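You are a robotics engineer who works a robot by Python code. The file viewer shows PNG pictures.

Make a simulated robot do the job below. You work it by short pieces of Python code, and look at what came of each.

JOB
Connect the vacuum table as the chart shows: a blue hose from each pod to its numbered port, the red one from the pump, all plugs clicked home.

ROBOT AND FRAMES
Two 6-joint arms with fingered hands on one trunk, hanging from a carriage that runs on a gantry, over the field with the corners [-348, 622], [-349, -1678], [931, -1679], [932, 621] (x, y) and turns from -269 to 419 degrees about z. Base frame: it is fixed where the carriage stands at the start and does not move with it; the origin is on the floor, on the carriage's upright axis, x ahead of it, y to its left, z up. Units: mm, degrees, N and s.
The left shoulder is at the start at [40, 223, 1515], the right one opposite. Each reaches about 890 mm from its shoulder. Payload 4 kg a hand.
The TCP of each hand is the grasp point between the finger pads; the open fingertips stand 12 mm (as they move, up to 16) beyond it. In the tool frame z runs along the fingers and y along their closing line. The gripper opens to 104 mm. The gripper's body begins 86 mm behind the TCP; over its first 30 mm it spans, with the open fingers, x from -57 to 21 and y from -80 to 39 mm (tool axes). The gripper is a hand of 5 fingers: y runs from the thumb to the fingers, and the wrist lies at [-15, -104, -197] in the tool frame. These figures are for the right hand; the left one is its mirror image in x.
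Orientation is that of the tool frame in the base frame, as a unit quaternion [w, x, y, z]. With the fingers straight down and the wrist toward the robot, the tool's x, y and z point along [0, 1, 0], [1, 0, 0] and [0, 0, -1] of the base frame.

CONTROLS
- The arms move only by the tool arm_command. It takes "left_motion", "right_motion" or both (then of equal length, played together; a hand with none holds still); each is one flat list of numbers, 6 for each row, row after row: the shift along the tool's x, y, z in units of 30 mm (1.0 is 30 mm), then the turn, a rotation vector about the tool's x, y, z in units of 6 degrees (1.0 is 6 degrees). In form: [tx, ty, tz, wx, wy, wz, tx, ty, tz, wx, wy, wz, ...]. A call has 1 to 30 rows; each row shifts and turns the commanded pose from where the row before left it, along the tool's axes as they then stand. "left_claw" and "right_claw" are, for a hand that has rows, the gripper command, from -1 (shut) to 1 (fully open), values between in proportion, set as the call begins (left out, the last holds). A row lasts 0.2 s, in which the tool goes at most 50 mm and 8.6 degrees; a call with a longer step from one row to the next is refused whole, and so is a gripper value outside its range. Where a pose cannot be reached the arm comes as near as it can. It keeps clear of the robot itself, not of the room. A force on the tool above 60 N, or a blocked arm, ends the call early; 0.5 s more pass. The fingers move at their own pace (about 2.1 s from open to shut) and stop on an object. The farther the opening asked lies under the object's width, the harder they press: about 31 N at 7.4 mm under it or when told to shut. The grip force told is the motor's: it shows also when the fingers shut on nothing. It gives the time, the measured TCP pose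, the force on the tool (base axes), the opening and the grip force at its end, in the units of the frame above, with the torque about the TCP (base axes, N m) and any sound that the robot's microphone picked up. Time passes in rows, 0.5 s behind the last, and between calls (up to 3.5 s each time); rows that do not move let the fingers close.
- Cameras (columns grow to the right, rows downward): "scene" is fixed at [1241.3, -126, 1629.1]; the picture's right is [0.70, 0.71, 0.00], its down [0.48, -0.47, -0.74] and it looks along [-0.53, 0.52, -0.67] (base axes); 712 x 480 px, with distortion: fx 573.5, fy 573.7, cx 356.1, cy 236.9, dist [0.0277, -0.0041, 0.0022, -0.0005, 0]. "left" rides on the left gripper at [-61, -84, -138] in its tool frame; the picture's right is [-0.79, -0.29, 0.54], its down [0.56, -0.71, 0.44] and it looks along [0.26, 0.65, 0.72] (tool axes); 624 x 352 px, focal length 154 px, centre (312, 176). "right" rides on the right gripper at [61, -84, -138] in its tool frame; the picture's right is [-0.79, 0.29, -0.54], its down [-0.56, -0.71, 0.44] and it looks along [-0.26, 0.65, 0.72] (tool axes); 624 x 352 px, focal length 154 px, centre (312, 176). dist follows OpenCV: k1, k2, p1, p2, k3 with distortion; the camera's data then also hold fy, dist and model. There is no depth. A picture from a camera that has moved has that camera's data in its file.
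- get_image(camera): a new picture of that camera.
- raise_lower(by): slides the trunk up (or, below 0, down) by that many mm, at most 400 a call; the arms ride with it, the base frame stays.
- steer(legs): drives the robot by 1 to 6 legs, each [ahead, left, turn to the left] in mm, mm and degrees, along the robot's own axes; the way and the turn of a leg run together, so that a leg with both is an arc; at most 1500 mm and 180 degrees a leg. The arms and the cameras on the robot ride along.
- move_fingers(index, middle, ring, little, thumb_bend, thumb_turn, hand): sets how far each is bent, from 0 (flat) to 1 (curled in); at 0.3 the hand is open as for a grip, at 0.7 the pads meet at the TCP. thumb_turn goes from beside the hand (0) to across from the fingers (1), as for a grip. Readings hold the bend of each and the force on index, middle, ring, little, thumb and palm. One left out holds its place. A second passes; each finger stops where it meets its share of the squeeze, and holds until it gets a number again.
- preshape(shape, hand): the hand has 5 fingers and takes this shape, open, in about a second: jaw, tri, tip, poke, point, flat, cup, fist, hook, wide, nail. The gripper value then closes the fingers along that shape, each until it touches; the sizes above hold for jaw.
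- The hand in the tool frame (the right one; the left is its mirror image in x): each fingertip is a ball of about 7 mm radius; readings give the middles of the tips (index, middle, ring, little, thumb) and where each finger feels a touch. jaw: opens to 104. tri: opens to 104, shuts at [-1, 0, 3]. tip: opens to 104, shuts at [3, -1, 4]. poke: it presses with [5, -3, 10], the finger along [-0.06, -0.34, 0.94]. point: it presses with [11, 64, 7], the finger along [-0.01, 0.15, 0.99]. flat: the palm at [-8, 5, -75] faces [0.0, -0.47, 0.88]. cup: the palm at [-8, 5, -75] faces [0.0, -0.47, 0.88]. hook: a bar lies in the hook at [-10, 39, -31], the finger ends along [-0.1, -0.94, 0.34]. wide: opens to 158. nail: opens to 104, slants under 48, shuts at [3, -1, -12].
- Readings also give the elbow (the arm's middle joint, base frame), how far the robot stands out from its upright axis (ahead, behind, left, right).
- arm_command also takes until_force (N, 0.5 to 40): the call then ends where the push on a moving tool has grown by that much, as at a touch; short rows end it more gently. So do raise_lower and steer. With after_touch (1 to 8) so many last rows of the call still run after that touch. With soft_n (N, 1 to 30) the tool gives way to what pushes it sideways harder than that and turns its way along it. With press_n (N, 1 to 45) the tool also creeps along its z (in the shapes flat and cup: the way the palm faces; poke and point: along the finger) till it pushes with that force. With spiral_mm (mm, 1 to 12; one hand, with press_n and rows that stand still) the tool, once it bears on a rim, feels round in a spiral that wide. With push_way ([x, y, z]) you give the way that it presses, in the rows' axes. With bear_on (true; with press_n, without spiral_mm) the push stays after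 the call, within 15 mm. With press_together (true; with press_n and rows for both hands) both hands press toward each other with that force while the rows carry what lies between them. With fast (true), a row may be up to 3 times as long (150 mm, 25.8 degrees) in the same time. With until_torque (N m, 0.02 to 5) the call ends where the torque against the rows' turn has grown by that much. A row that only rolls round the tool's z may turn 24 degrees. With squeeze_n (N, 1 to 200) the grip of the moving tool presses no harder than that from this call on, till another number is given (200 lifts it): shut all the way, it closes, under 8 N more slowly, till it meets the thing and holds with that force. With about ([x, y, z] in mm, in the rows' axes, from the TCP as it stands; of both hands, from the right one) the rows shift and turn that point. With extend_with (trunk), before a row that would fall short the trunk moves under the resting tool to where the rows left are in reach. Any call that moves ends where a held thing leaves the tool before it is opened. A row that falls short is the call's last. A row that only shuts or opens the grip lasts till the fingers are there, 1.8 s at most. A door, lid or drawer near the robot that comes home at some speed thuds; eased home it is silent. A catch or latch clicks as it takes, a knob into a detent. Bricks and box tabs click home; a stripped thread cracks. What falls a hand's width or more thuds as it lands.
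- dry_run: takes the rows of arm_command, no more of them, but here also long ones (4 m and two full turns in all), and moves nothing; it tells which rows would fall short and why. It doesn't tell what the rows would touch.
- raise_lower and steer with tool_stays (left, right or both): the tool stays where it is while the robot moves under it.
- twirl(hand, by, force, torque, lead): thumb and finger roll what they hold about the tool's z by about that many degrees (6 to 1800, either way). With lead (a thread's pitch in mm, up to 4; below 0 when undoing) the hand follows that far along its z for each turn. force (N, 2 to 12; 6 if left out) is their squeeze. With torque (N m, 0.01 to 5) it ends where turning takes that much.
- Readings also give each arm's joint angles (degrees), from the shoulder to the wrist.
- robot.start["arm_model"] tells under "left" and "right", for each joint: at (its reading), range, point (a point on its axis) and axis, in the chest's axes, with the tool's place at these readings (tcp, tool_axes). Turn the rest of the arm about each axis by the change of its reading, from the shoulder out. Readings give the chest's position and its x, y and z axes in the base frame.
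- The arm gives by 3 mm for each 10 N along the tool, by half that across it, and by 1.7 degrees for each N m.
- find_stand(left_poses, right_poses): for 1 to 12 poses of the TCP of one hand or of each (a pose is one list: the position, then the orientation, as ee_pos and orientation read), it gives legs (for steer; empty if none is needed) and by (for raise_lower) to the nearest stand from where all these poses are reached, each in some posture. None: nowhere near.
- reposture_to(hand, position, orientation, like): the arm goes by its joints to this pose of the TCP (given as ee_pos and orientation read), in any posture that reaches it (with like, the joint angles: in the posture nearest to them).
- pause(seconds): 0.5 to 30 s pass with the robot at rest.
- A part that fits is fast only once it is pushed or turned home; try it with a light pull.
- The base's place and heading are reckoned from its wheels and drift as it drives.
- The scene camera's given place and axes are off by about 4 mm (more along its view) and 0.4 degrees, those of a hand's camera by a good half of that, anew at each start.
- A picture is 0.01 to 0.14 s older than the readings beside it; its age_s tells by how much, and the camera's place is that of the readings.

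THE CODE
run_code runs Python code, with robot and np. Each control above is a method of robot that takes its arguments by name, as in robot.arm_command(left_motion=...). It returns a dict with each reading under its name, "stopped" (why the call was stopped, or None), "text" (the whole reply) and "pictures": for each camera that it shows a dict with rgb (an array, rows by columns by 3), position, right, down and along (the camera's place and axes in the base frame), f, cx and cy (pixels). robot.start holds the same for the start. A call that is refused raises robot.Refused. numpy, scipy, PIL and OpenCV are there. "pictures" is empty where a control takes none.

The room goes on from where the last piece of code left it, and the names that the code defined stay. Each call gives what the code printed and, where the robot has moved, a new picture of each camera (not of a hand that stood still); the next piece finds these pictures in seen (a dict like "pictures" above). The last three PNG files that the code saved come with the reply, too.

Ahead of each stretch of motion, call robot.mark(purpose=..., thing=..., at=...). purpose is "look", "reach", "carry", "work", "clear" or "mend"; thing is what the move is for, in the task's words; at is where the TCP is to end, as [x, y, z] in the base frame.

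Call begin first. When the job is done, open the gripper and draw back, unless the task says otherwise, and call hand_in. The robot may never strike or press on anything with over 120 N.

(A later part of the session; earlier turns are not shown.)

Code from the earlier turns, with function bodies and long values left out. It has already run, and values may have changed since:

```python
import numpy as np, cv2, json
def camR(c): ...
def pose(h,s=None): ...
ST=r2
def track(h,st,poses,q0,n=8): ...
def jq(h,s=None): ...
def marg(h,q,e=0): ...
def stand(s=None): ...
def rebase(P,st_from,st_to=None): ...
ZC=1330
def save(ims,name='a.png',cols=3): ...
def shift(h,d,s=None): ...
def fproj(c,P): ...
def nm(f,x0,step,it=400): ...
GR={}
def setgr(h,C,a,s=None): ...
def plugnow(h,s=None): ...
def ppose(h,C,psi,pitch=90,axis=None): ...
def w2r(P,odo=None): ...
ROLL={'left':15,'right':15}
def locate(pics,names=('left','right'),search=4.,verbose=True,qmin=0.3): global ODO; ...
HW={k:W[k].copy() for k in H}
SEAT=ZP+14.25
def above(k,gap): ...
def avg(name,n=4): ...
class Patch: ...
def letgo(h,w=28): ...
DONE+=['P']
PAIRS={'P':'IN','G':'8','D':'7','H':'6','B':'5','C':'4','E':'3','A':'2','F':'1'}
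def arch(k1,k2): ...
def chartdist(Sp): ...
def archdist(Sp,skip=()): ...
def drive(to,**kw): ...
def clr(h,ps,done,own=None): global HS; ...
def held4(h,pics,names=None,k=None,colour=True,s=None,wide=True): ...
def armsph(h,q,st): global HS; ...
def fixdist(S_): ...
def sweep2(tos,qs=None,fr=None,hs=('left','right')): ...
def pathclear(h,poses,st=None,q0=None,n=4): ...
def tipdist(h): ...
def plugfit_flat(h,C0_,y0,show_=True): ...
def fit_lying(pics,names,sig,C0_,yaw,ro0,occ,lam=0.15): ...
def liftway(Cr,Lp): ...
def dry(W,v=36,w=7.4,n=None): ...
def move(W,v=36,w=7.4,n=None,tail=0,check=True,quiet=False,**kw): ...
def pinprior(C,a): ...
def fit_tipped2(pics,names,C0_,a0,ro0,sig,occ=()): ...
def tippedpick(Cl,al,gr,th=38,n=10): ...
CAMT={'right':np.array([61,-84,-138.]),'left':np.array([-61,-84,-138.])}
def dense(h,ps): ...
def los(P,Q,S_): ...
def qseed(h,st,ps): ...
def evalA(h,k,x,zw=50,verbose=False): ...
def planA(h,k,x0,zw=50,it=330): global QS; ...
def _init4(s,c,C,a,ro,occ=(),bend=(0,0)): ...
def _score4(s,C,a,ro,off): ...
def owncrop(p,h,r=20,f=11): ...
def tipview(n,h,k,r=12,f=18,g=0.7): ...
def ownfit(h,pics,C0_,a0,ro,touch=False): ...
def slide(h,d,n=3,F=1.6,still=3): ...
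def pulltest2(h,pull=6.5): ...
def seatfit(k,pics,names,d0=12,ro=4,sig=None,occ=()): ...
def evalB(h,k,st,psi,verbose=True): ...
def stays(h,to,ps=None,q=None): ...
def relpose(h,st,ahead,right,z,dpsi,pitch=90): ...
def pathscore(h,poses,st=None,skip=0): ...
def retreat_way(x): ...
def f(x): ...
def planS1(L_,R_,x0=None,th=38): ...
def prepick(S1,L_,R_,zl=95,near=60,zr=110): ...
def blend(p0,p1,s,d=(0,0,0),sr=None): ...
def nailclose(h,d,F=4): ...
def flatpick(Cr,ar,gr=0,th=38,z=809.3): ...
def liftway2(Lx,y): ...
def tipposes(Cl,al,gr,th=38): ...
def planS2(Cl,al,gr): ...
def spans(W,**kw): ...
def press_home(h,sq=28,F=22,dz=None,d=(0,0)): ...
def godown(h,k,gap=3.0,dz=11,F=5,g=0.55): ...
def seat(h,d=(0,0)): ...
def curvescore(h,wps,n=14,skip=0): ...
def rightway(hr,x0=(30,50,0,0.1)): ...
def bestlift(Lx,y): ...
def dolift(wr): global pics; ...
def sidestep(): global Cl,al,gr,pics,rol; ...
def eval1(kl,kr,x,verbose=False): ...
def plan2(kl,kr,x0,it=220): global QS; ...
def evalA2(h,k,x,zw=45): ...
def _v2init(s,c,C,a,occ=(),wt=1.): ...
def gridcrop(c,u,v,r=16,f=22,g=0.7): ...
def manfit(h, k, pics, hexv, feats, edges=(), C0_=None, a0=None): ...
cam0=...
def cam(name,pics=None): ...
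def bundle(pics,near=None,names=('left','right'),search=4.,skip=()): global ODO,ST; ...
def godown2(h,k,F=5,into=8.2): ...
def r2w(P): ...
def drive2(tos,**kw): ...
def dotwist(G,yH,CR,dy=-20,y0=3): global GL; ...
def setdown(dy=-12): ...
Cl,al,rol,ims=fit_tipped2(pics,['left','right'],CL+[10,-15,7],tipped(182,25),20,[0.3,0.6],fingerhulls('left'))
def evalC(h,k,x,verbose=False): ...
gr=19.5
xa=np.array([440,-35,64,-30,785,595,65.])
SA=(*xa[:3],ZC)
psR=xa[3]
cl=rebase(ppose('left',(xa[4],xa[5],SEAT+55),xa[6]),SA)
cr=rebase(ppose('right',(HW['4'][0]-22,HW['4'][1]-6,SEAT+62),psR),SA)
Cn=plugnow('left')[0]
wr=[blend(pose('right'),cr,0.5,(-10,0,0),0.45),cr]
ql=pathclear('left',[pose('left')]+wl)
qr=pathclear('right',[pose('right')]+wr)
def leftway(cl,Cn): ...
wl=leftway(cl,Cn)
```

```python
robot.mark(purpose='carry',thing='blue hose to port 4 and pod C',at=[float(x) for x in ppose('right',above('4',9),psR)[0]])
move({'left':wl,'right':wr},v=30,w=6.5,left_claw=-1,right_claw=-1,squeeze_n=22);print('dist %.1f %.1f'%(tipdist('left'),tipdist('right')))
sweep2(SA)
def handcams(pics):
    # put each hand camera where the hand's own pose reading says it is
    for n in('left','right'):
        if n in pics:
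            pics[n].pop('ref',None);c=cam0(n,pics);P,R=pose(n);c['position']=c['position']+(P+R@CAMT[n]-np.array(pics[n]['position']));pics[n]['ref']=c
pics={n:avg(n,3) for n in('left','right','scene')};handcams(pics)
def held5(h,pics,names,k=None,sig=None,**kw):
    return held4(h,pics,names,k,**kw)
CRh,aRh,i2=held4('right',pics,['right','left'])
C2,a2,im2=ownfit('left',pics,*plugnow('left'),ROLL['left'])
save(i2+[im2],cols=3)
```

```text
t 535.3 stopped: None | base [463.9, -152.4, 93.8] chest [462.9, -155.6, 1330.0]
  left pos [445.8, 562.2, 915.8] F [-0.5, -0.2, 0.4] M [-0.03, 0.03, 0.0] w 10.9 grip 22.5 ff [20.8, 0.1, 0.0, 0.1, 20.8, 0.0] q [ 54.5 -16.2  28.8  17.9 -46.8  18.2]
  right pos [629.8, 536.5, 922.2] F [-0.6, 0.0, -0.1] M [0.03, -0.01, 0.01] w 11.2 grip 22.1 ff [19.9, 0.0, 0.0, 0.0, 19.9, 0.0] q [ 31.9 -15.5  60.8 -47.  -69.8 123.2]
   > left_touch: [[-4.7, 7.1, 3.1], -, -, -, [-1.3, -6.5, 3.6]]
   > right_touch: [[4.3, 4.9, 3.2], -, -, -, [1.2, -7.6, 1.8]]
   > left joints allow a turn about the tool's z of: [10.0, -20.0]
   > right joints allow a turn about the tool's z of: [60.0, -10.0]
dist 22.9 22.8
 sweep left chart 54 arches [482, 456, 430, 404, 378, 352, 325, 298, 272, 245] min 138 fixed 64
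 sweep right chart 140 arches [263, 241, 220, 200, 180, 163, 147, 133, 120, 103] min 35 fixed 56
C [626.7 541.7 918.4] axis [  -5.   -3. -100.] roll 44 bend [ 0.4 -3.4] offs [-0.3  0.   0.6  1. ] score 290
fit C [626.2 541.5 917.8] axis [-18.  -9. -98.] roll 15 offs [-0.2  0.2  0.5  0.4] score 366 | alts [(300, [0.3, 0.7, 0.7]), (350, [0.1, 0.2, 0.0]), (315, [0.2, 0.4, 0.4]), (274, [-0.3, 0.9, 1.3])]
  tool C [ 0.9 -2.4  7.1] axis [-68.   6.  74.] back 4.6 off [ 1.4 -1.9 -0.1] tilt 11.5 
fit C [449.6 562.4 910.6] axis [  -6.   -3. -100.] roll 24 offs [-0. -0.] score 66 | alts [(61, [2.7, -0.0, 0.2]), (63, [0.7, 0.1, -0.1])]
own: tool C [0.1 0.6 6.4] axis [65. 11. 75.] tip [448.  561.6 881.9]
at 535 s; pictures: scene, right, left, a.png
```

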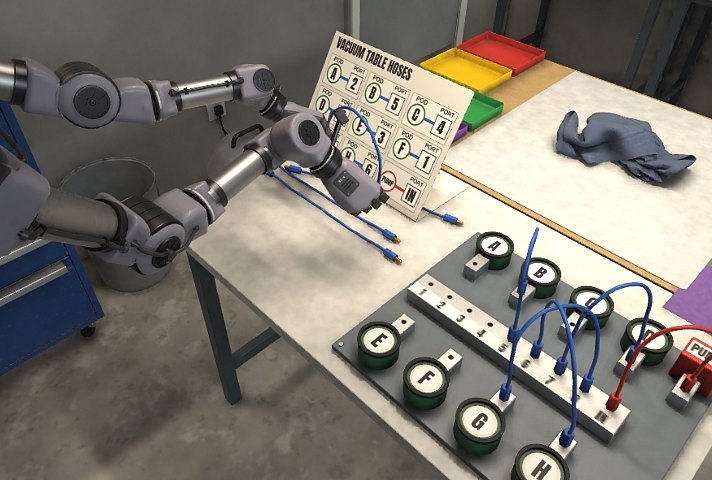

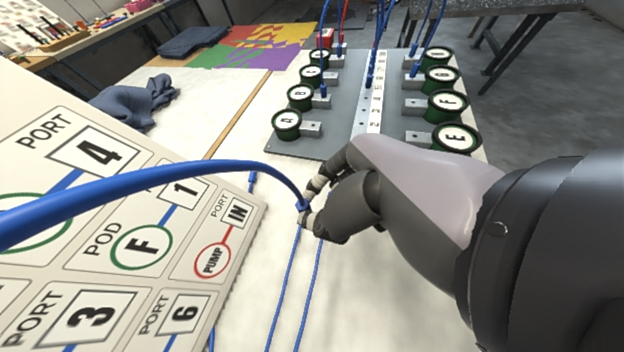

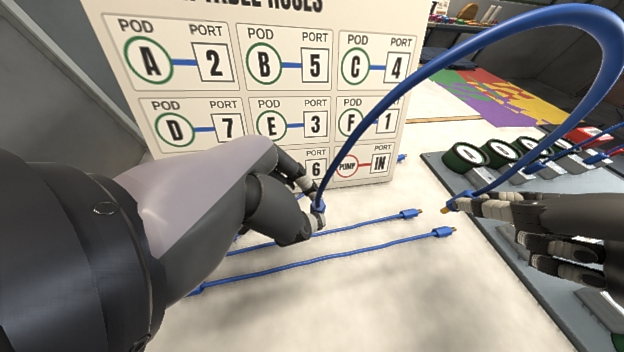

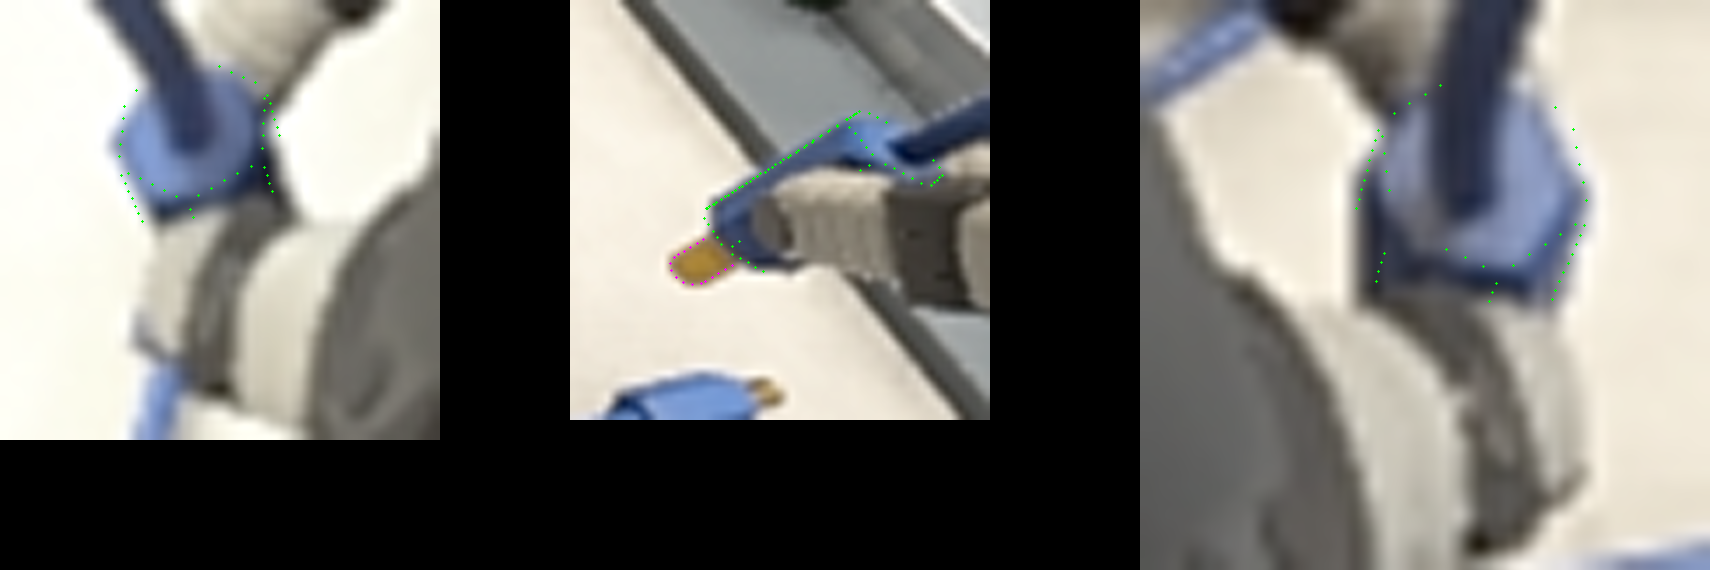

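```python
am=np.array([-64,14,75.]);GR['right']=(np.array([1.2,-1.5,7.0]),am/np.linalg.norm(am));setgr('left',C2,a2)
drive(SA);print('dist %.1f %.1f'%(tipdist('left'),tipdist('right')),ST['left_contact_force'],ST['right_contact_force'])
pics={n:avg(n,4) for n in('left','right','scene')}
locate(pics,search=7);bundle(pics,'4')
print(plugnow('left'),plugnow('right'))
for ps in(-36,-30,-24):
    hr=ppose('right',above('4',9),ps);sp=ppose('right',above('4',-16),ps)
    print(ps,np.round(curvescore('right',[hr])[:3],1),np.round(curvescore('right',[hr,sp])[:2],1),'clr %.1f'%clr('right',sp,DONE,'4'))
res=[]
for ro in(0,20,40):
    ROLL['right']=ro;res.append(held4('right',pics,['right','left'],None,colour=False,wide=False))
save(sum([r[2] for r in res],[]),cols=2)
```

```text
t 537.4 stopped: None | base [439.6, -34.9, 64.0] chest [442.0, -34.9, 1330.4]
   > left_touch: [[-6.8, 6.5, 3.7], -, -, -, [-1.8, -7.1, 3.2]]
   > right_touch: [[5.2, 5.7, 2.7], -, -, -, [1.6, -7.6, 2.3]]
[ 442.   -34.9   63.8 1330.4]
dist 23.1 22.8 [-0.7, 0.6, -0.6] [-0.3, 0.3, 0.9]
ODO [-0.86, -0.46, 0.19] l1(0.2,-0.2) l2(0.3,0.0) l3(0.4,0.0) l4(0.5,0.1) lA(0.7,0.3) lC(1.0,0.8) lE(0.3,-0.6) lF(0.5,-0.6) r1(-1.2,2.2) r2(-1.1,2.6) r3(-0.9,2.8) rA(-1.5,2.7) rC(-1.2,4.2) rE(-0.4,2.3)
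left tcp corr [-0.1  1.4 -0.6] rot [0.07, 0.05, 0.08]
right tcp corr [ 0.3 -0.9 -1.7] rot [-0.1, -0.01, -0.07]
ODO [-0.18, -1.0, 0.03] l1(0.2,-0.1) l2(0.1,0.1) l3(0.0,0.0) l4(-0.1,0.0) lA(0.7,0.1) lC(0.3,0.3) lE(-0.1,-0.1) lF(-0.3,-0.1) r1(-0.2,-0.2) r2(-0.0,0.1) r3(0.2,0.1) rA(-0.1,0.2) rC(0.3,0.9) rE(0.1,-0.3)
(array([787.8, 595.5, 908.3]), array([-0.1,  0. , -1. ])) (array([931.3, 486.6, 917.1]), array([-0.1,  0. , -1. ]))
-36 [ 1.  18.3 14.4] [ 1.3 16.4] clr 7.2
-30 [ 1.  14.7 12.9] [ 1.3 14.7] clr 7.2
-24 [ 1.1 10.8 11.8] [ 1.4 10.8] clr 7.2
fit C [930.8 487.8 916.2] axis [-18.   3. -98.] roll 13 offs [-0.3  0.1  0.3  0.2] score 404 | alts [(390, [0.3, -0.2, 0.3]), (394, [0.3, -0.4, -0.4])]
  tool C [ 1.1 -2.3  8.4] axis [-66.   7.  75.] back 5.5 off [-0.2 -3.1 -0.1] tilt 10.2 
fit C [931.1 487.9 916. ] axis [-17.   3. -99.] roll 13 offs [-0.2  0.2  0.3  0.3] score 425 | alts [(390, [-0.3, 0.0, 1.1]), (394, [0.0, -0.0, -0.0])]
  tool C [ 1.2 -2.   8.6] axis [-66.   8.  75.] back 5.5 off [-0.4 -3.2 -0. ] tilt 9.7 
fit C [930.8 487.9 917. ] axis [-18.   3. -98.] roll 21 offs [-0.   0.2  0.   0.4] score 406 | alts [(363, [0.3, 0.1, -0.3]), (374, [0.1, -0.2, -0.1])]
  tool C [ 1.7 -2.5  7.8] axis [-66.   6.  75.] back 4.7 off [-0.1 -3.2 -0.1] tilt 10.8
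at 537 s; pictures: scene, right, left, a.png
```

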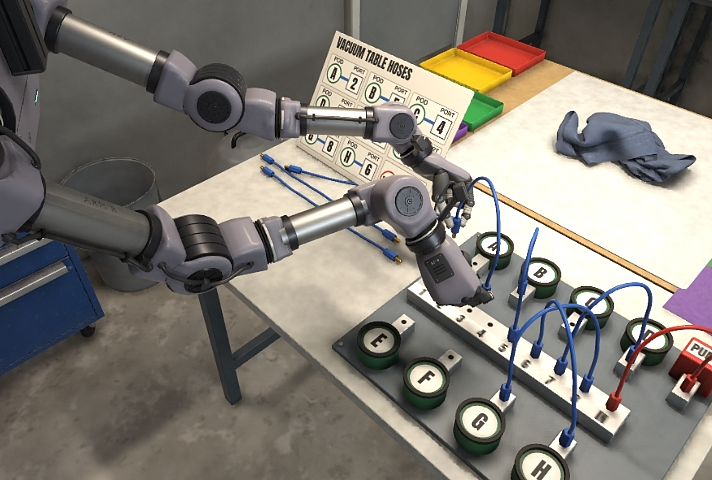

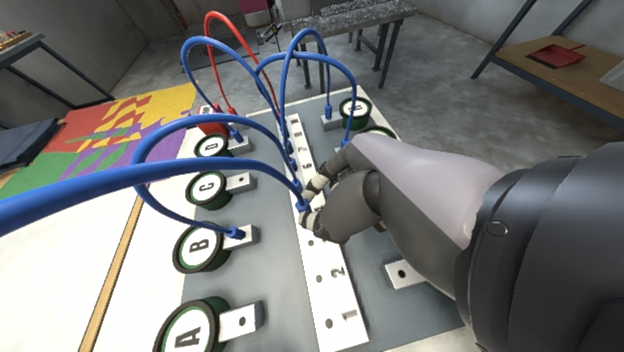

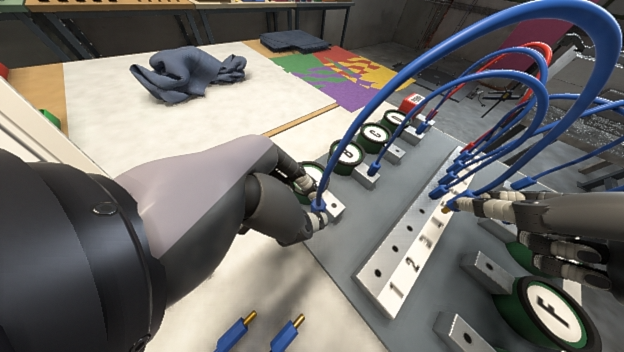

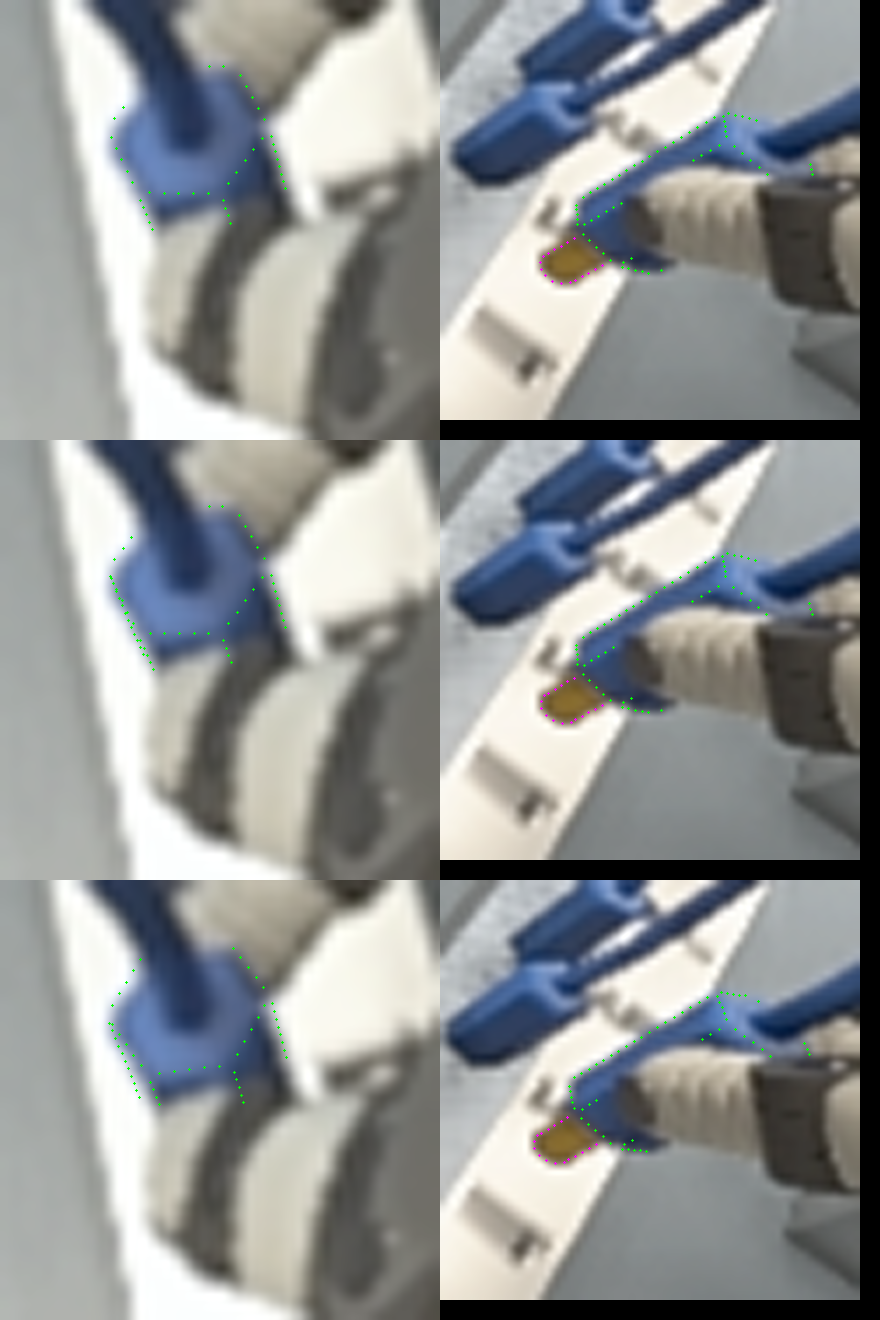

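```python
setgr('right',res[1][0],res[1][1]);ROLL['right']=13
psR=-32;hr=ppose('right',above('4',8),psR);print(curvescore('right',[hr])[:3],curvescore('right',[hr,ppose('right',above('4',-16),psR)])[:2])
move({'right':[hr]},v=18,w=4,tail=1);print('dist %.1f'%tipdist('right'))
pics={n:avg(n,6) for n in('left','right')}
bundle(pics,'4')
C,a,ims=held4('right',pics,None,'4',colour=False,wide=False)
ul=np.round(fproj(cam('left',pics),C+a*8)[0]).astype(int);print(ul,fproj(cam('left',pics),w2r(HW['4']))[0])
save([gridcrop(pics['right'],306,205,14,25),gridcrop(pics['left'],ul[0],ul[1],22,16)]+ims,cols=2)
```

```text
(np.float64(0.9705116805933844), np.float64(17.284706950268895), np.float64(14.707884451388416)) (np.float64(1.2039273048959505), np.float64(15.837344317548418))
t 538.5 stopped: None | base [439.6, -34.6, 64.0] chest [441.9, -34.4, 1330.4]
  right pos [948.9, 490.2, 883.8] F [0.1, 1.5, -1.1] M [0.0, 0.0, 0.02] w 11.2 grip 22.2 ff [19.8, 0.1, 0.1, 0.0, 19.8, 0.1] q [ 34.8 -14.   42.7 -61.6 -61.8 140. ]
   > left_touch: [[-4.8, 7.1, 3.3], -, -, -, [-2.1, -7.6, 3.6]]
   > right_touch: [[5.6, 5.6, 2.5], -, -, -, [1.3, -7.4, 2.2]]
   > right joints allow a turn about the tool's z of: [50.0, -90.0]
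dist 22.8
left tcp corr [-0.8  1.6 -0.6] rot [0.08, 0.09, 0.05]
right tcp corr [ 0.6 -1.5 -1.1] rot [-0.04, -0.05, -0.01]
ODO [0.8, -1.39, 0.13] l1(0.3,-0.1) l2(0.2,0.1) l3(-0.0,0.2) l4(0.0,-0.4) lA(0.6,0.1) lC(-0.1,0.6) lE(0.1,-0.1) lF(-0.3,0.1) r2(0.1,-0.1) r3(0.2,0.3) rC(-0.2,1.4) rE(-0.4,-0.0)
  local left [-0.05, -0.06] 4
fit C [950.9 495.8 877.8] axis [  -1.   -0. -100.] roll 11 offs [-0.1  0.2  0.1  0.1] score 225 | alts [(205, [0.1, 0.1, -0.0]), (178, [0.3, -0.0, -0.6])]
  tool C [ 1.7 -2.2  8.2] axis [-66.   8.  75.] back 4.9 off [-0.6 -3.4  0. ] tilt 0.6 tip-hole [0.4 0.1 9.2]
[435 203] [421.8 211.1]
at 539 s; pictures: scene, right, a.png
```

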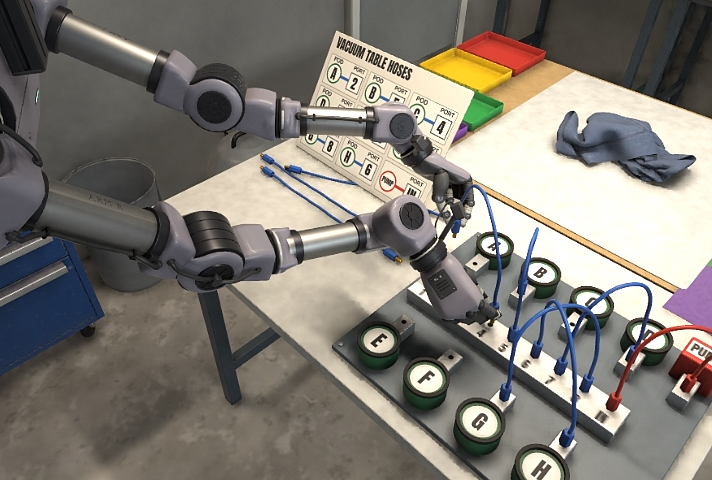

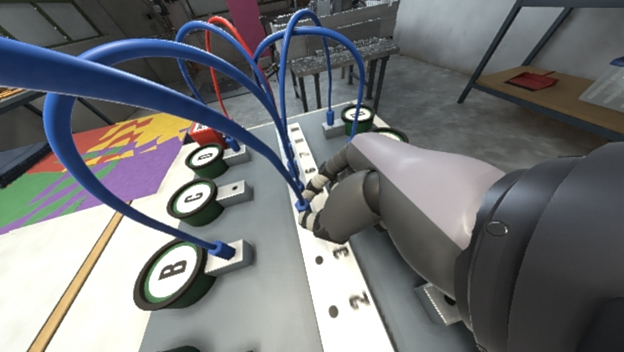

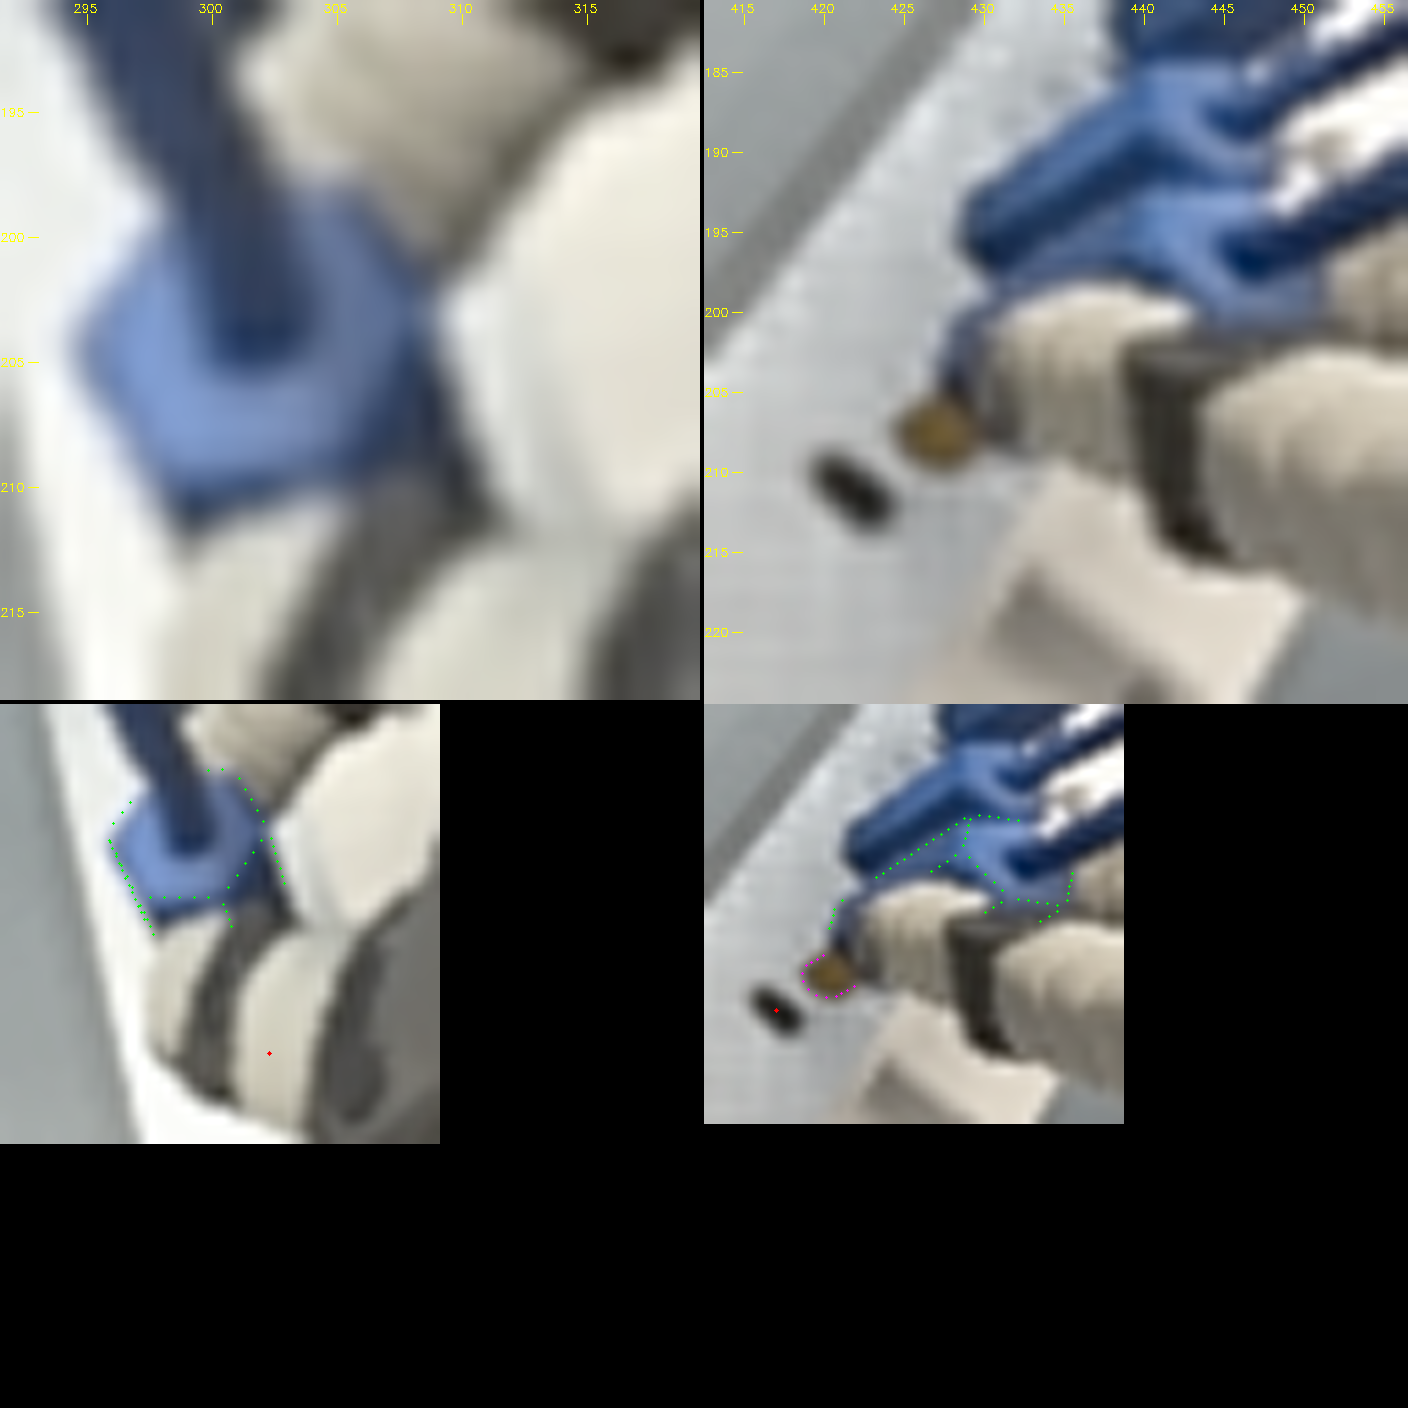

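```python
setgr('right',C+[0.5,0,0],a)
r=godown2('right','4')
```

```text
err [-0.9 -0.1 -9.2]
t 540.3 stopped: None | base [439.6, -34.6, 64.0] chest [441.9, -34.4, 1330.4]
  right pos [948.2, 489.8, 867.8] F [-0.3, -0.1, 2.5] M [-0.04, 0.02, -0.02] w 11.5 grip 21.9 ff [21.4, 0.0, 0.1, 0.0, 22.0, 0.1] q [ 35.4 -13.5  38.4 -62.9 -59.8 143.6]
   > left_touch: [[-5.0, 7.0, 3.0], -, -, -, [-2.5, -6.6, 2.6]]
   > right_touch: [[5.9, 7.4, 2.8], -, -, -, [2.3, -7.6, 1.7]]
   > right joints allow a turn about the tool's z of: [50.0, -80.0]
depth 5.6 tiperr [ 0.4 -1.3  5.6] dist 22.0
at 540 s; pictures: scene, right
```

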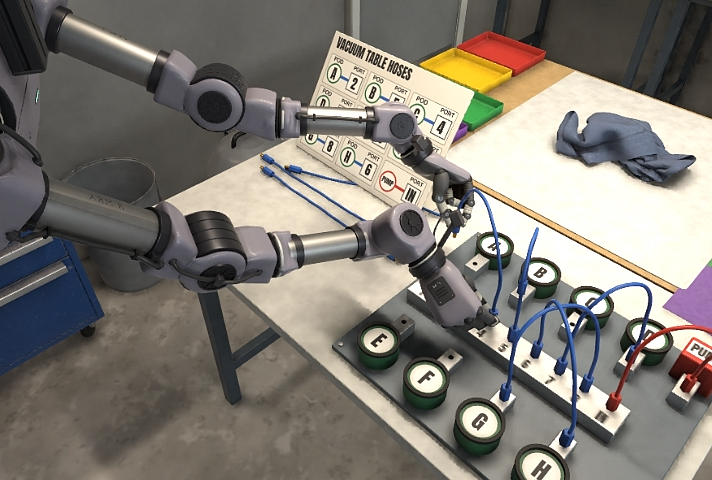

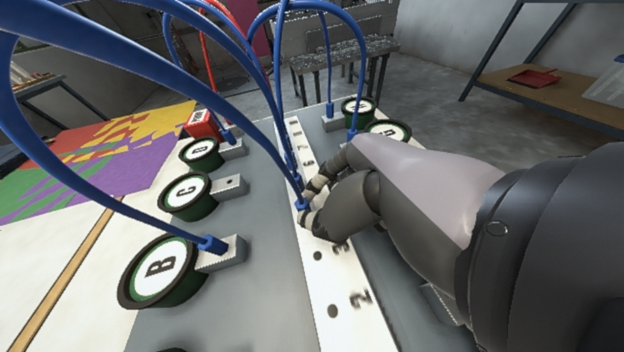

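```python
seat('right')
```

```text
t 543.1 stopped: stopped in row 10 (right hand): the force on the tool changed by as much as was asked; the commanded pose now lies on the row's line, as far along as the tool got | base [439.7, -34.5, 64.0] chest [441.9, -33.7, 1331.0]
  right pos [949.8, 491.1, 859.8] F [-1.0, -0.6, 4.1] M [0.04, 0.08, -0.05] w 10.9 grip 27.7 ff [25.1, 0.0, 0.0, 0.0, 25.7, 0.0] q [ 36.  -13.3  36.2 -63.5 -58.7 145.8]
   > left_touch: [[-5.5, 6.7, 3.6], -, -, -, [-0.6, -6.8, 1.7]]
   > right_touch: [[4.3, 5.9, 3.1], -, -, -, [-0.9, -6.5, 1.7]]
   > right joints allow a turn about the tool's z of: [50.0, -80.0]
   > heard: snap
   > stopped in row 10 (right hand): the force on the tool changed by as much as was asked; the commanded pose now lies on the row's line, as far along as the tool got
right tips [5.9 9.6 3.1] [ -1.7 -11.7   1. ] bend [0.69, 1.0, 1.0, 1.0, 0.64, 1.0] ff [25.1, 0.0, 0.0, 0.0, 25.7, 0.0] w 10.9 grip 27.7 ['right_touch: [[4.3, 5.9, 3.1], -, -, -, [-0.9, -6.5, 1.7]]']
depth 13.6
pull 5.4 mm: F [-0.1, 3.0, -5.4] depth 13.6 -> 13.2 w 10.8 []
at 545 s; pictures: scene, right
```

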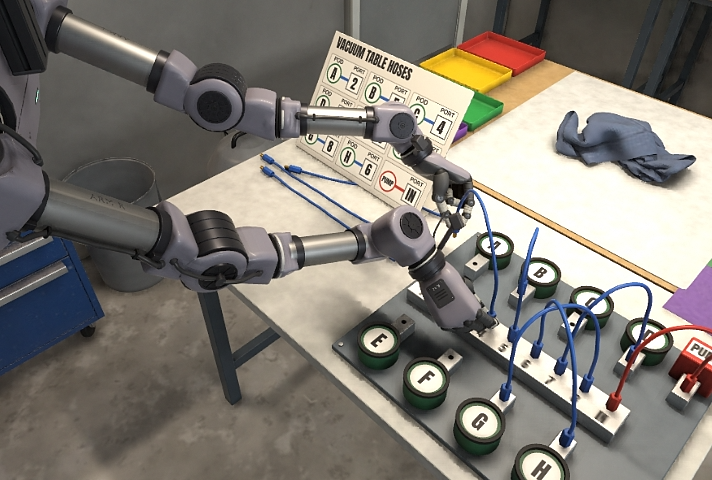

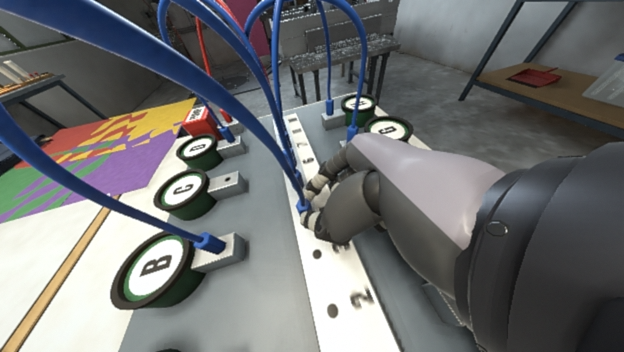

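```python
DONE.append('4')
pics={n:avg(n,1) for n in('left','right','scene')}
def drawarch(c,ks,f=2):
    im=cv2.resize(c['rgb'],None,fx=f,fy=f,interpolation=cv2.INTER_CUBIC)
    for k in ks:
        for P in arch(k,PAIRS[k]):
            Q=w2r(P)
            if (Q-c['position'])@camR(c)[:,2]>15: cv2.circle(im,tuple(int(x) for x in np.clip((fproj(c,Q)[0]+.5)*f,-5000,5000)),2,(255,255,0),-1)
    return im
save([drawarch(cam('left',pics),'BDGH'),drawarch(cam('right',pics),'BDGH'),drawarch(cam('scene',pics),'BDGH')[300:960,700:]],cols=1)
```

```text
at 545 s; pictures: none, as the robot has not moved
```

View a.png

```text
The path a.png is not an absolute path, it should start with `/`. Maybe you meant /a.png?
```

```python
import os;print(os.getcwd(),os.path.getsize('a.png'))
save([drawarch(cam('left',pics),'BDGH')],'b.png');save([drawarch(cam('right',pics),'BDGH')],'c.png');save([drawarch(cam('scene',pics),'BDGH')[300:960,700:]],'d.png')
```

```text
/workdir/runs/start0 2452885
at 545 s; pictures: b.png, c.png, d.png
```

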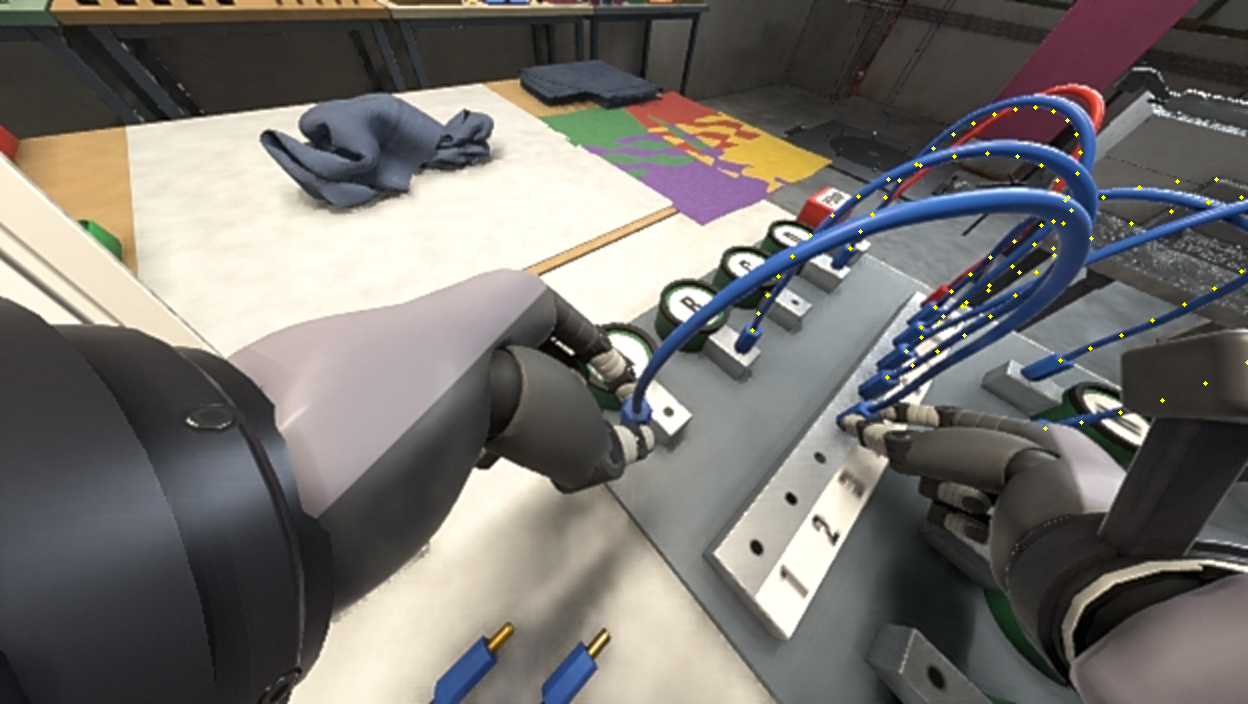

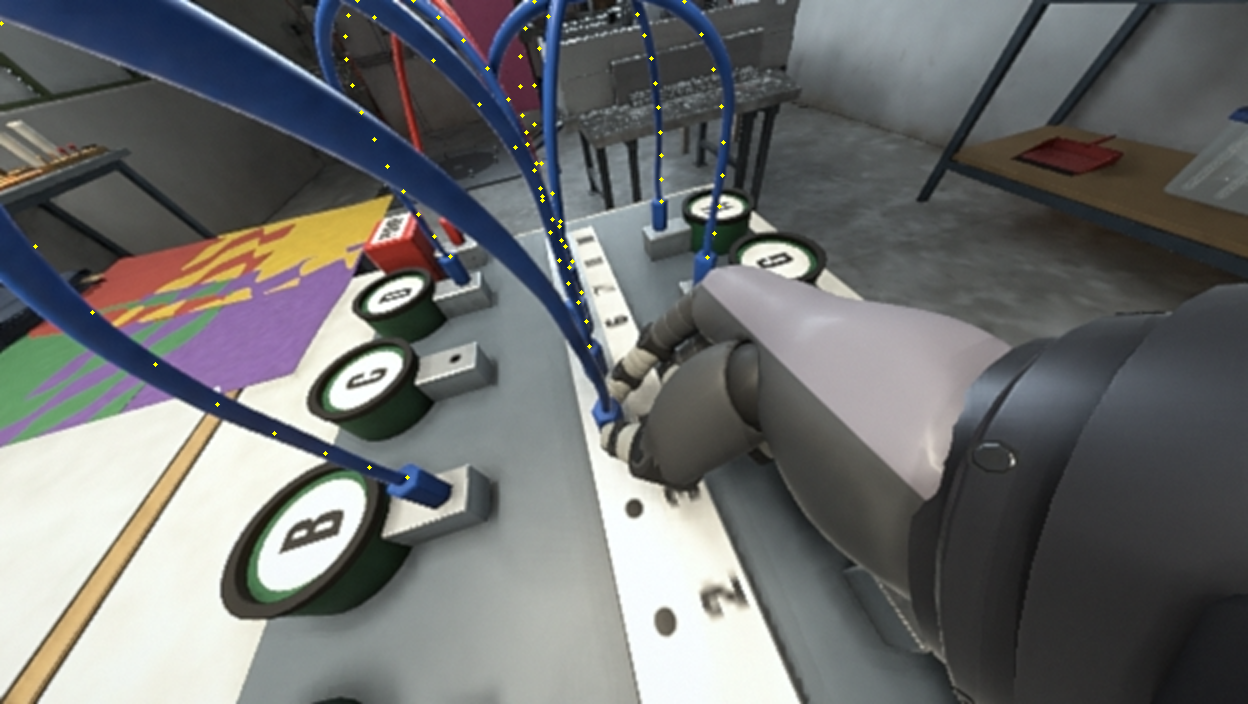

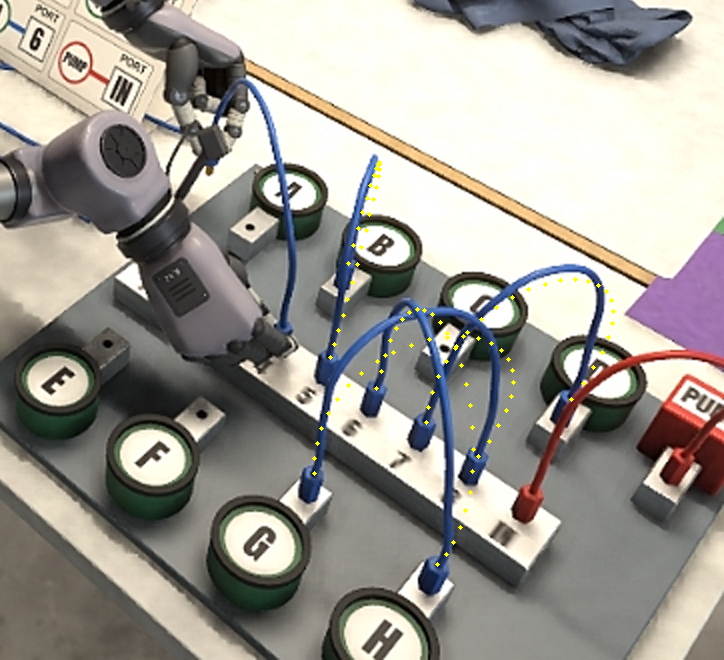

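```python
o=pose('right')[1]@np.array([0,0,-1.]);o[2]=0;o/=np.linalg.norm(o)
SB=(725,80,45,ZC)
pr=relpose('right',stand(),420,260,910,-12);print(pr[0],rebase(pr,stand(),SB)[0])
w1=shift('right',o*14+[2,0,14]);w2=blend(pose('right'),pr,0.35,(8,0,24),0.38);print(curvescore('right',[w1,w2,pr]));qr=pathclear('right',[pose('right'),w1,w2,pr]);sweep2(SB,{'right':qr},hs=('right',))
ql=stays('left',SB);print(ql)
psL=10
wl=[ppose('left',(865,650,965),45),ppose('left',(960,685,988),25),ppose('left',(1035,640,975),12),ppose('left',above('C',40),psL),ppose('left',above('C',8),psL)]
t=track('left',SB,[pose('left')]+wl,ql,3)
for q in t: S_=armsph('left',q[:6],SB);print(np.round(q[:6]),'%.1f'%marg('left',q[:6],q[6]),'arch %.0f fix %.0f chart %.0f'%(archdist(S_),fixdist(S_),chartdist(S_)))
```

```text
[867.3 225.4 914.8] [1211.4  188.4  913.7]
(np.float64(-0.36811242059816784), np.float64(31.355226559365633), np.float64(14.071507599754469), np.float64(276.1582344960565), array([ 1.6,  0.2, -0.4,  0.4,  2.1,  4.3,  7.1, 10.5, 14.7, 15.7, 14. , 12.6, 11.4, 10.5]))
 path right margin -0.2 arches [18, 19, 20, 23, 26, 39, 54, 59, 61, 81, 110, 144, 181] fixed [4, 4, 5, 6, 8, 25, 37, 44, 51, 51, 54, 64, 78] chart 256
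 sweep right chart 464 arches [181, 163, 147, 135, 129, 127, 130, 136, 144, 144] min 128 fixed 75
 stays left margin 5.0 chart 85 arches 132
[-23.7  43.8 123.5  40.6 -47.   56.7]
[-24.  44. 124.  41. -47.  57.] 10.2 arch 132 fix 64 chart 85
[-15.  44. 120.  52. -53.  46.] 11.9 arch 107 fix 78 chart 94
[ -5.  42. 115.  61. -60.  36.] 14.6 arch 88 fix 96 chart 99
[  6.  38. 108.  66. -68.  27.] 15.5 arch 78 fix 115 chart 84
[ 16.  32.  99.  66. -78.  19.] 12.3 arch 67 fix 121 chart 85
[ 26.  26.  89.  65. -86.  10.] 9.7 arch 66 fix 126 chart 104
[ 36.  21.  76.  62. -91.   1.] 7.9 arch 73 fix 135 chart 137
[ 39.  17.  72.  60. -93.  -3.] 7.2 arch 60 fix 126 chart 166
[ 42.  13.  67.  57. -95.  -7.] 6.8 arch 58 fix 122 chart 196
[ 46.   9.  60.  54. -95. -12.] 6.6 arch 67 fix 123 chart 225
[ 45.   7.  59.  53. -93. -14.] 7.2 arch 61 fix 103 chart 230
[ 43.   6.  58.  52. -91. -16.] 7.8 arch 61 fix 81 chart 235
[ 42.   4.  56.  51. -89. -18.] 8.6 arch 57 fix 62 chart 241
[ 43.   4.  53.  51. -88. -20.] 9.0 arch 56 fix 51 chart 241
[ 43.   4.  50.  51. -86. -22.] 9.5 arch 50 fix 40 chart 240
[ 44.   4.  47.  51. -85. -24.] 10.1 arch 44 fix 30 chart 240
at 545 s; pictures: none, as the robot has not moved
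```

```python
def retreatway(h,pr,o):
    p0=pose(h);mk=lambda x:[shift(h,o*12+[x[4],0,14]),blend(p0,pr,0.35,x[:3],np.clip(x[3],0,1)),pr];x0=np.array([12,0,24,0.4,2])
    def f(x):
        m,ar,fx,ch,ms=curvescore(h,mk(x),14,skip=1);return -min(m,1.2)+0.1*max(0,25-ar)+0.1*max(0,25-fx)+0.1*np.sum(((x-x0)/[12,12,8,0.15,2])**2)
    r=nm(f,x0,[8,8,6,0.1,1],70);print(np.round(r.x,1),curvescore(h,mk(r.x))[:4]);return mk(r.x)
robot.mark(purpose='clear',thing='blue hose plug in port 4',at=[float(x) for x in pr[0]])
o=letgo('right',23)
move({'right':retreatway('right',pr,o)})
sweep2(SB,hs=('right',))
robot.mark(purpose='carry',thing='blue hose plug to pod C',at=[float(x) for x in wl[-1][0]])
drive(SB,tool_stays='left');print('dist %.1f'%tipdist('left'),jq('left'))
pics={n:avg(n,3) for n in('left','right','scene')}
locate(pics,search=7);bundle(pics,'A')
C,a,ims=held4('left',pics,['left','scene'])
save(ims,cols=2)
```

```text
open 26.3 546.6
[28.  -0.1 21.4  0.4  2.8] (np.float64(1.197494448299281), np.float64(28.130900751625468), np.float64(11.035576357233808), np.float64(277.0111152208422))
t 549.8 stopped: None | base [439.6, -34.6, 64.0] chest [441.8, -33.9, 1331.2]
  right pos [865.8, 226.1, 917.9] F [0.6, -0.3, 0.0] M [-0.04, -0.01, 0.05] w 26.6 grip 0.1 ff [0.0, 0.0, 0.0, 0.0, 0.0, 0.1] q [-18.   32.3 123.9  44.8 -52.9  42.3]
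   > left_touch: [[-5.2, 7.2, 2.9], -, -, -, [-2.0, -6.8, 2.9]]
   > right joints allow a turn about the tool's z of: [70.0, -140.0]
 sweep right chart 465 arches [184, 165, 149, 138, 131, 128, 130, 137, 146, 146] min 129 fixed 79
t 556.7 stopped: None | base [722.9, 81.1, 45.2] chest [727.2, 83.0, 1331.1]
   > left_touch: [[-6.3, 7.2, 2.9], -, -, -, [-1.6, -6.5, 3.4]]
[ 727.2   83.    45.3 1331.1]
dist 23.1 [-23.9  43.8 123.6  40.5 -46.7  56.8]
ODO [-0.17, -0.44, 0.13] l1(0.1,-0.0) l2(0.3,0.2) l3(0.4,0.3) lA(0.4,0.7) lC(1.2,1.6) lE(0.2,-0.5) lF(0.7,-0.4) rF(-1.5,0.4)
left tcp corr [-0.   0.5 -0.9] rot [0.03, 0.04, -0.0]
right tcp corr [-0.1 -0.8 -0.2] rot [-0.02, -0.02, -0.0]
ODO [0.41, -0.54, 0.11] l1(0.0,-0.2) l2(0.0,0.1) l3(-0.1,0.2) lA(0.2,0.2) lC(0.1,0.9) lE(-0.0,-0.2) lF(-0.1,-0.1) rF(-0.2,0.3)
C [786.8 597.1 909.6] axis [   3.   -3. -100.] roll 15 bend [-1.  -0.9] offs [ 0.  -0.1 -0.1 -0. ] score 232
fit C [787.6 597.1 908.5] axis [   3.   -6. -100.] roll 17 offs [ 0.1 -0.1 -0.4 -0.2] score 322 | alts [(321, [-0.2, -0.1, 0.7]), (305, [-0.7, -0.1, 0.6]), (286, [0.2, -0.5, 1.3]), (322, [0.0, -0.0, -0.0])]
  tool C [-1.3  1.1  7.3] axis [56.  9. 82.] back 5.4 off [-1. -1.  0.] tilt 3.9
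at 557 s; pictures: scene, right, a.png
```

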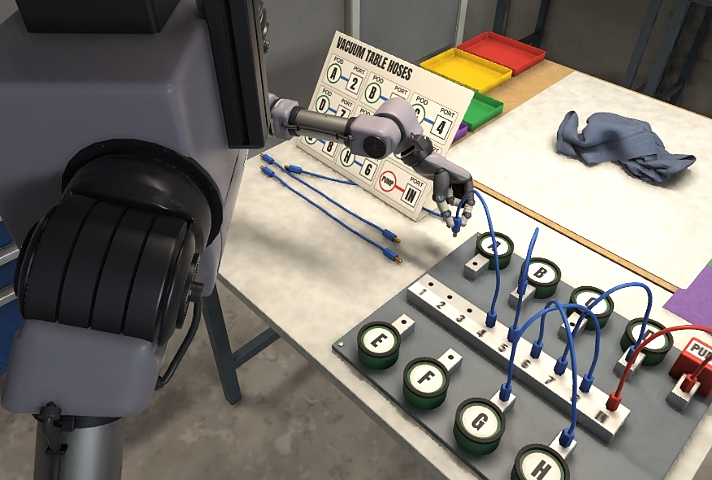

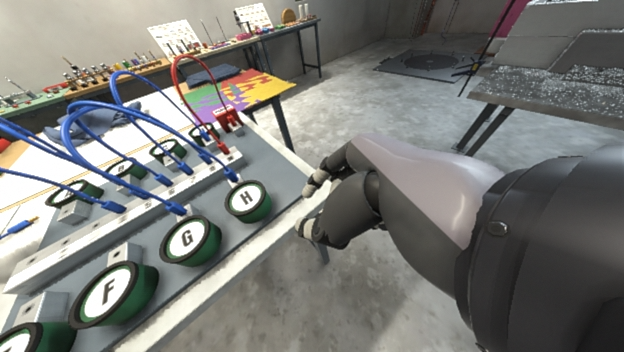

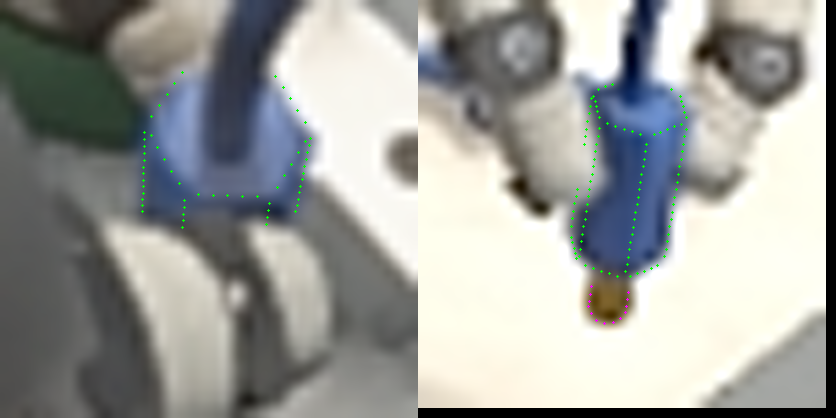

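```python
setgr('left',C,a)
wl=[ppose('left',(865,650,965),45),ppose('left',(960,685,990),25),ppose('left',(1040,635,980),12),ppose('left',above('C',42),psL)]
print(curvescore('left',wl,18))
move({'left':wl},v=30,w=6,tail=1);print('dist %.1f'%tipdist('left'))
pics={n:avg(n,3) for n in('left','right','scene')}
bundle(pics,'C')
C,a,ims=held4('left',pics,['left','scene'],'C')
save(ims+[pics['right']['rgb']],cols=3)
```

```text
(np.float64(6.420171868594252), np.float64(55.40048452671209), np.float64(65.29830591296651), np.float64(87.19053312604765), array([10.8, 11.7, 12.9, 14.4, 14.2, 12.4, 10.8,  9.4,  8.3,  7.5,  7.1,  6.9,  6.7,  6.4,  6.4,  6.8,  7.5,  8.4]))
t 560.3 stopped: None | base [722.9, 81.2, 45.2] chest [727.5, 83.2, 1331.1]
  left pos [1051.1, 602.4, 915.1] F [1.1, 0.3, -0.2] M [0.01, -0.01, -0.04] w 10.3 grip 22.1 ff [19.9, 0.0, 0.0, 0.0, 19.8, 0.1] q [ 38.8   1.9  64.2  44.2 -89.8 -17.8]
   > left_touch: [[-4.9, 6.4, 2.9], -, -, -, [-1.5, -7.0, 2.4]]
   > left joints allow a turn about the tool's z of: [30.0, -110.0]
dist 21.6
left tcp corr [ 0.5 -0.3  0.6] rot [-0.02, -0.01, 0.01]
right tcp corr [-0.4 -0.6  0.1] rot [0.01, 0.01, 0.0]
ODO [1.42, -1.68, 0.07] lF(-0.1,0.2) rF(0.1,-0.2)
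C [1052.8  598.4  909.3] axis [   6.    3. -100.] roll 15 bend [-1.  -0.1] offs [-0.1 -0.  -1.4  1.1] score 352
fit C [1053.   598.6  909.4] axis [  9.   4. -99.] roll 9 offs [-0.  -0.1 -0.2 -0. ] score 253 | alts [(247, [-0.0, -0.0, -0.1]), (247, [-1.3, -0.4, 1.0]), (245, [-1.3, 2.0, 1.8]), (243, [1.2, -0.2, -1.0])]
  tool C [0.4 1.3 7.1] axis [57. 19. 80.] back 5.6 off [-0.8  0.4 -0.1] tilt 5.8 tip-hole [ 5.8  0.2 41. ]
at 560 s; pictures: scene, left, a.png
```

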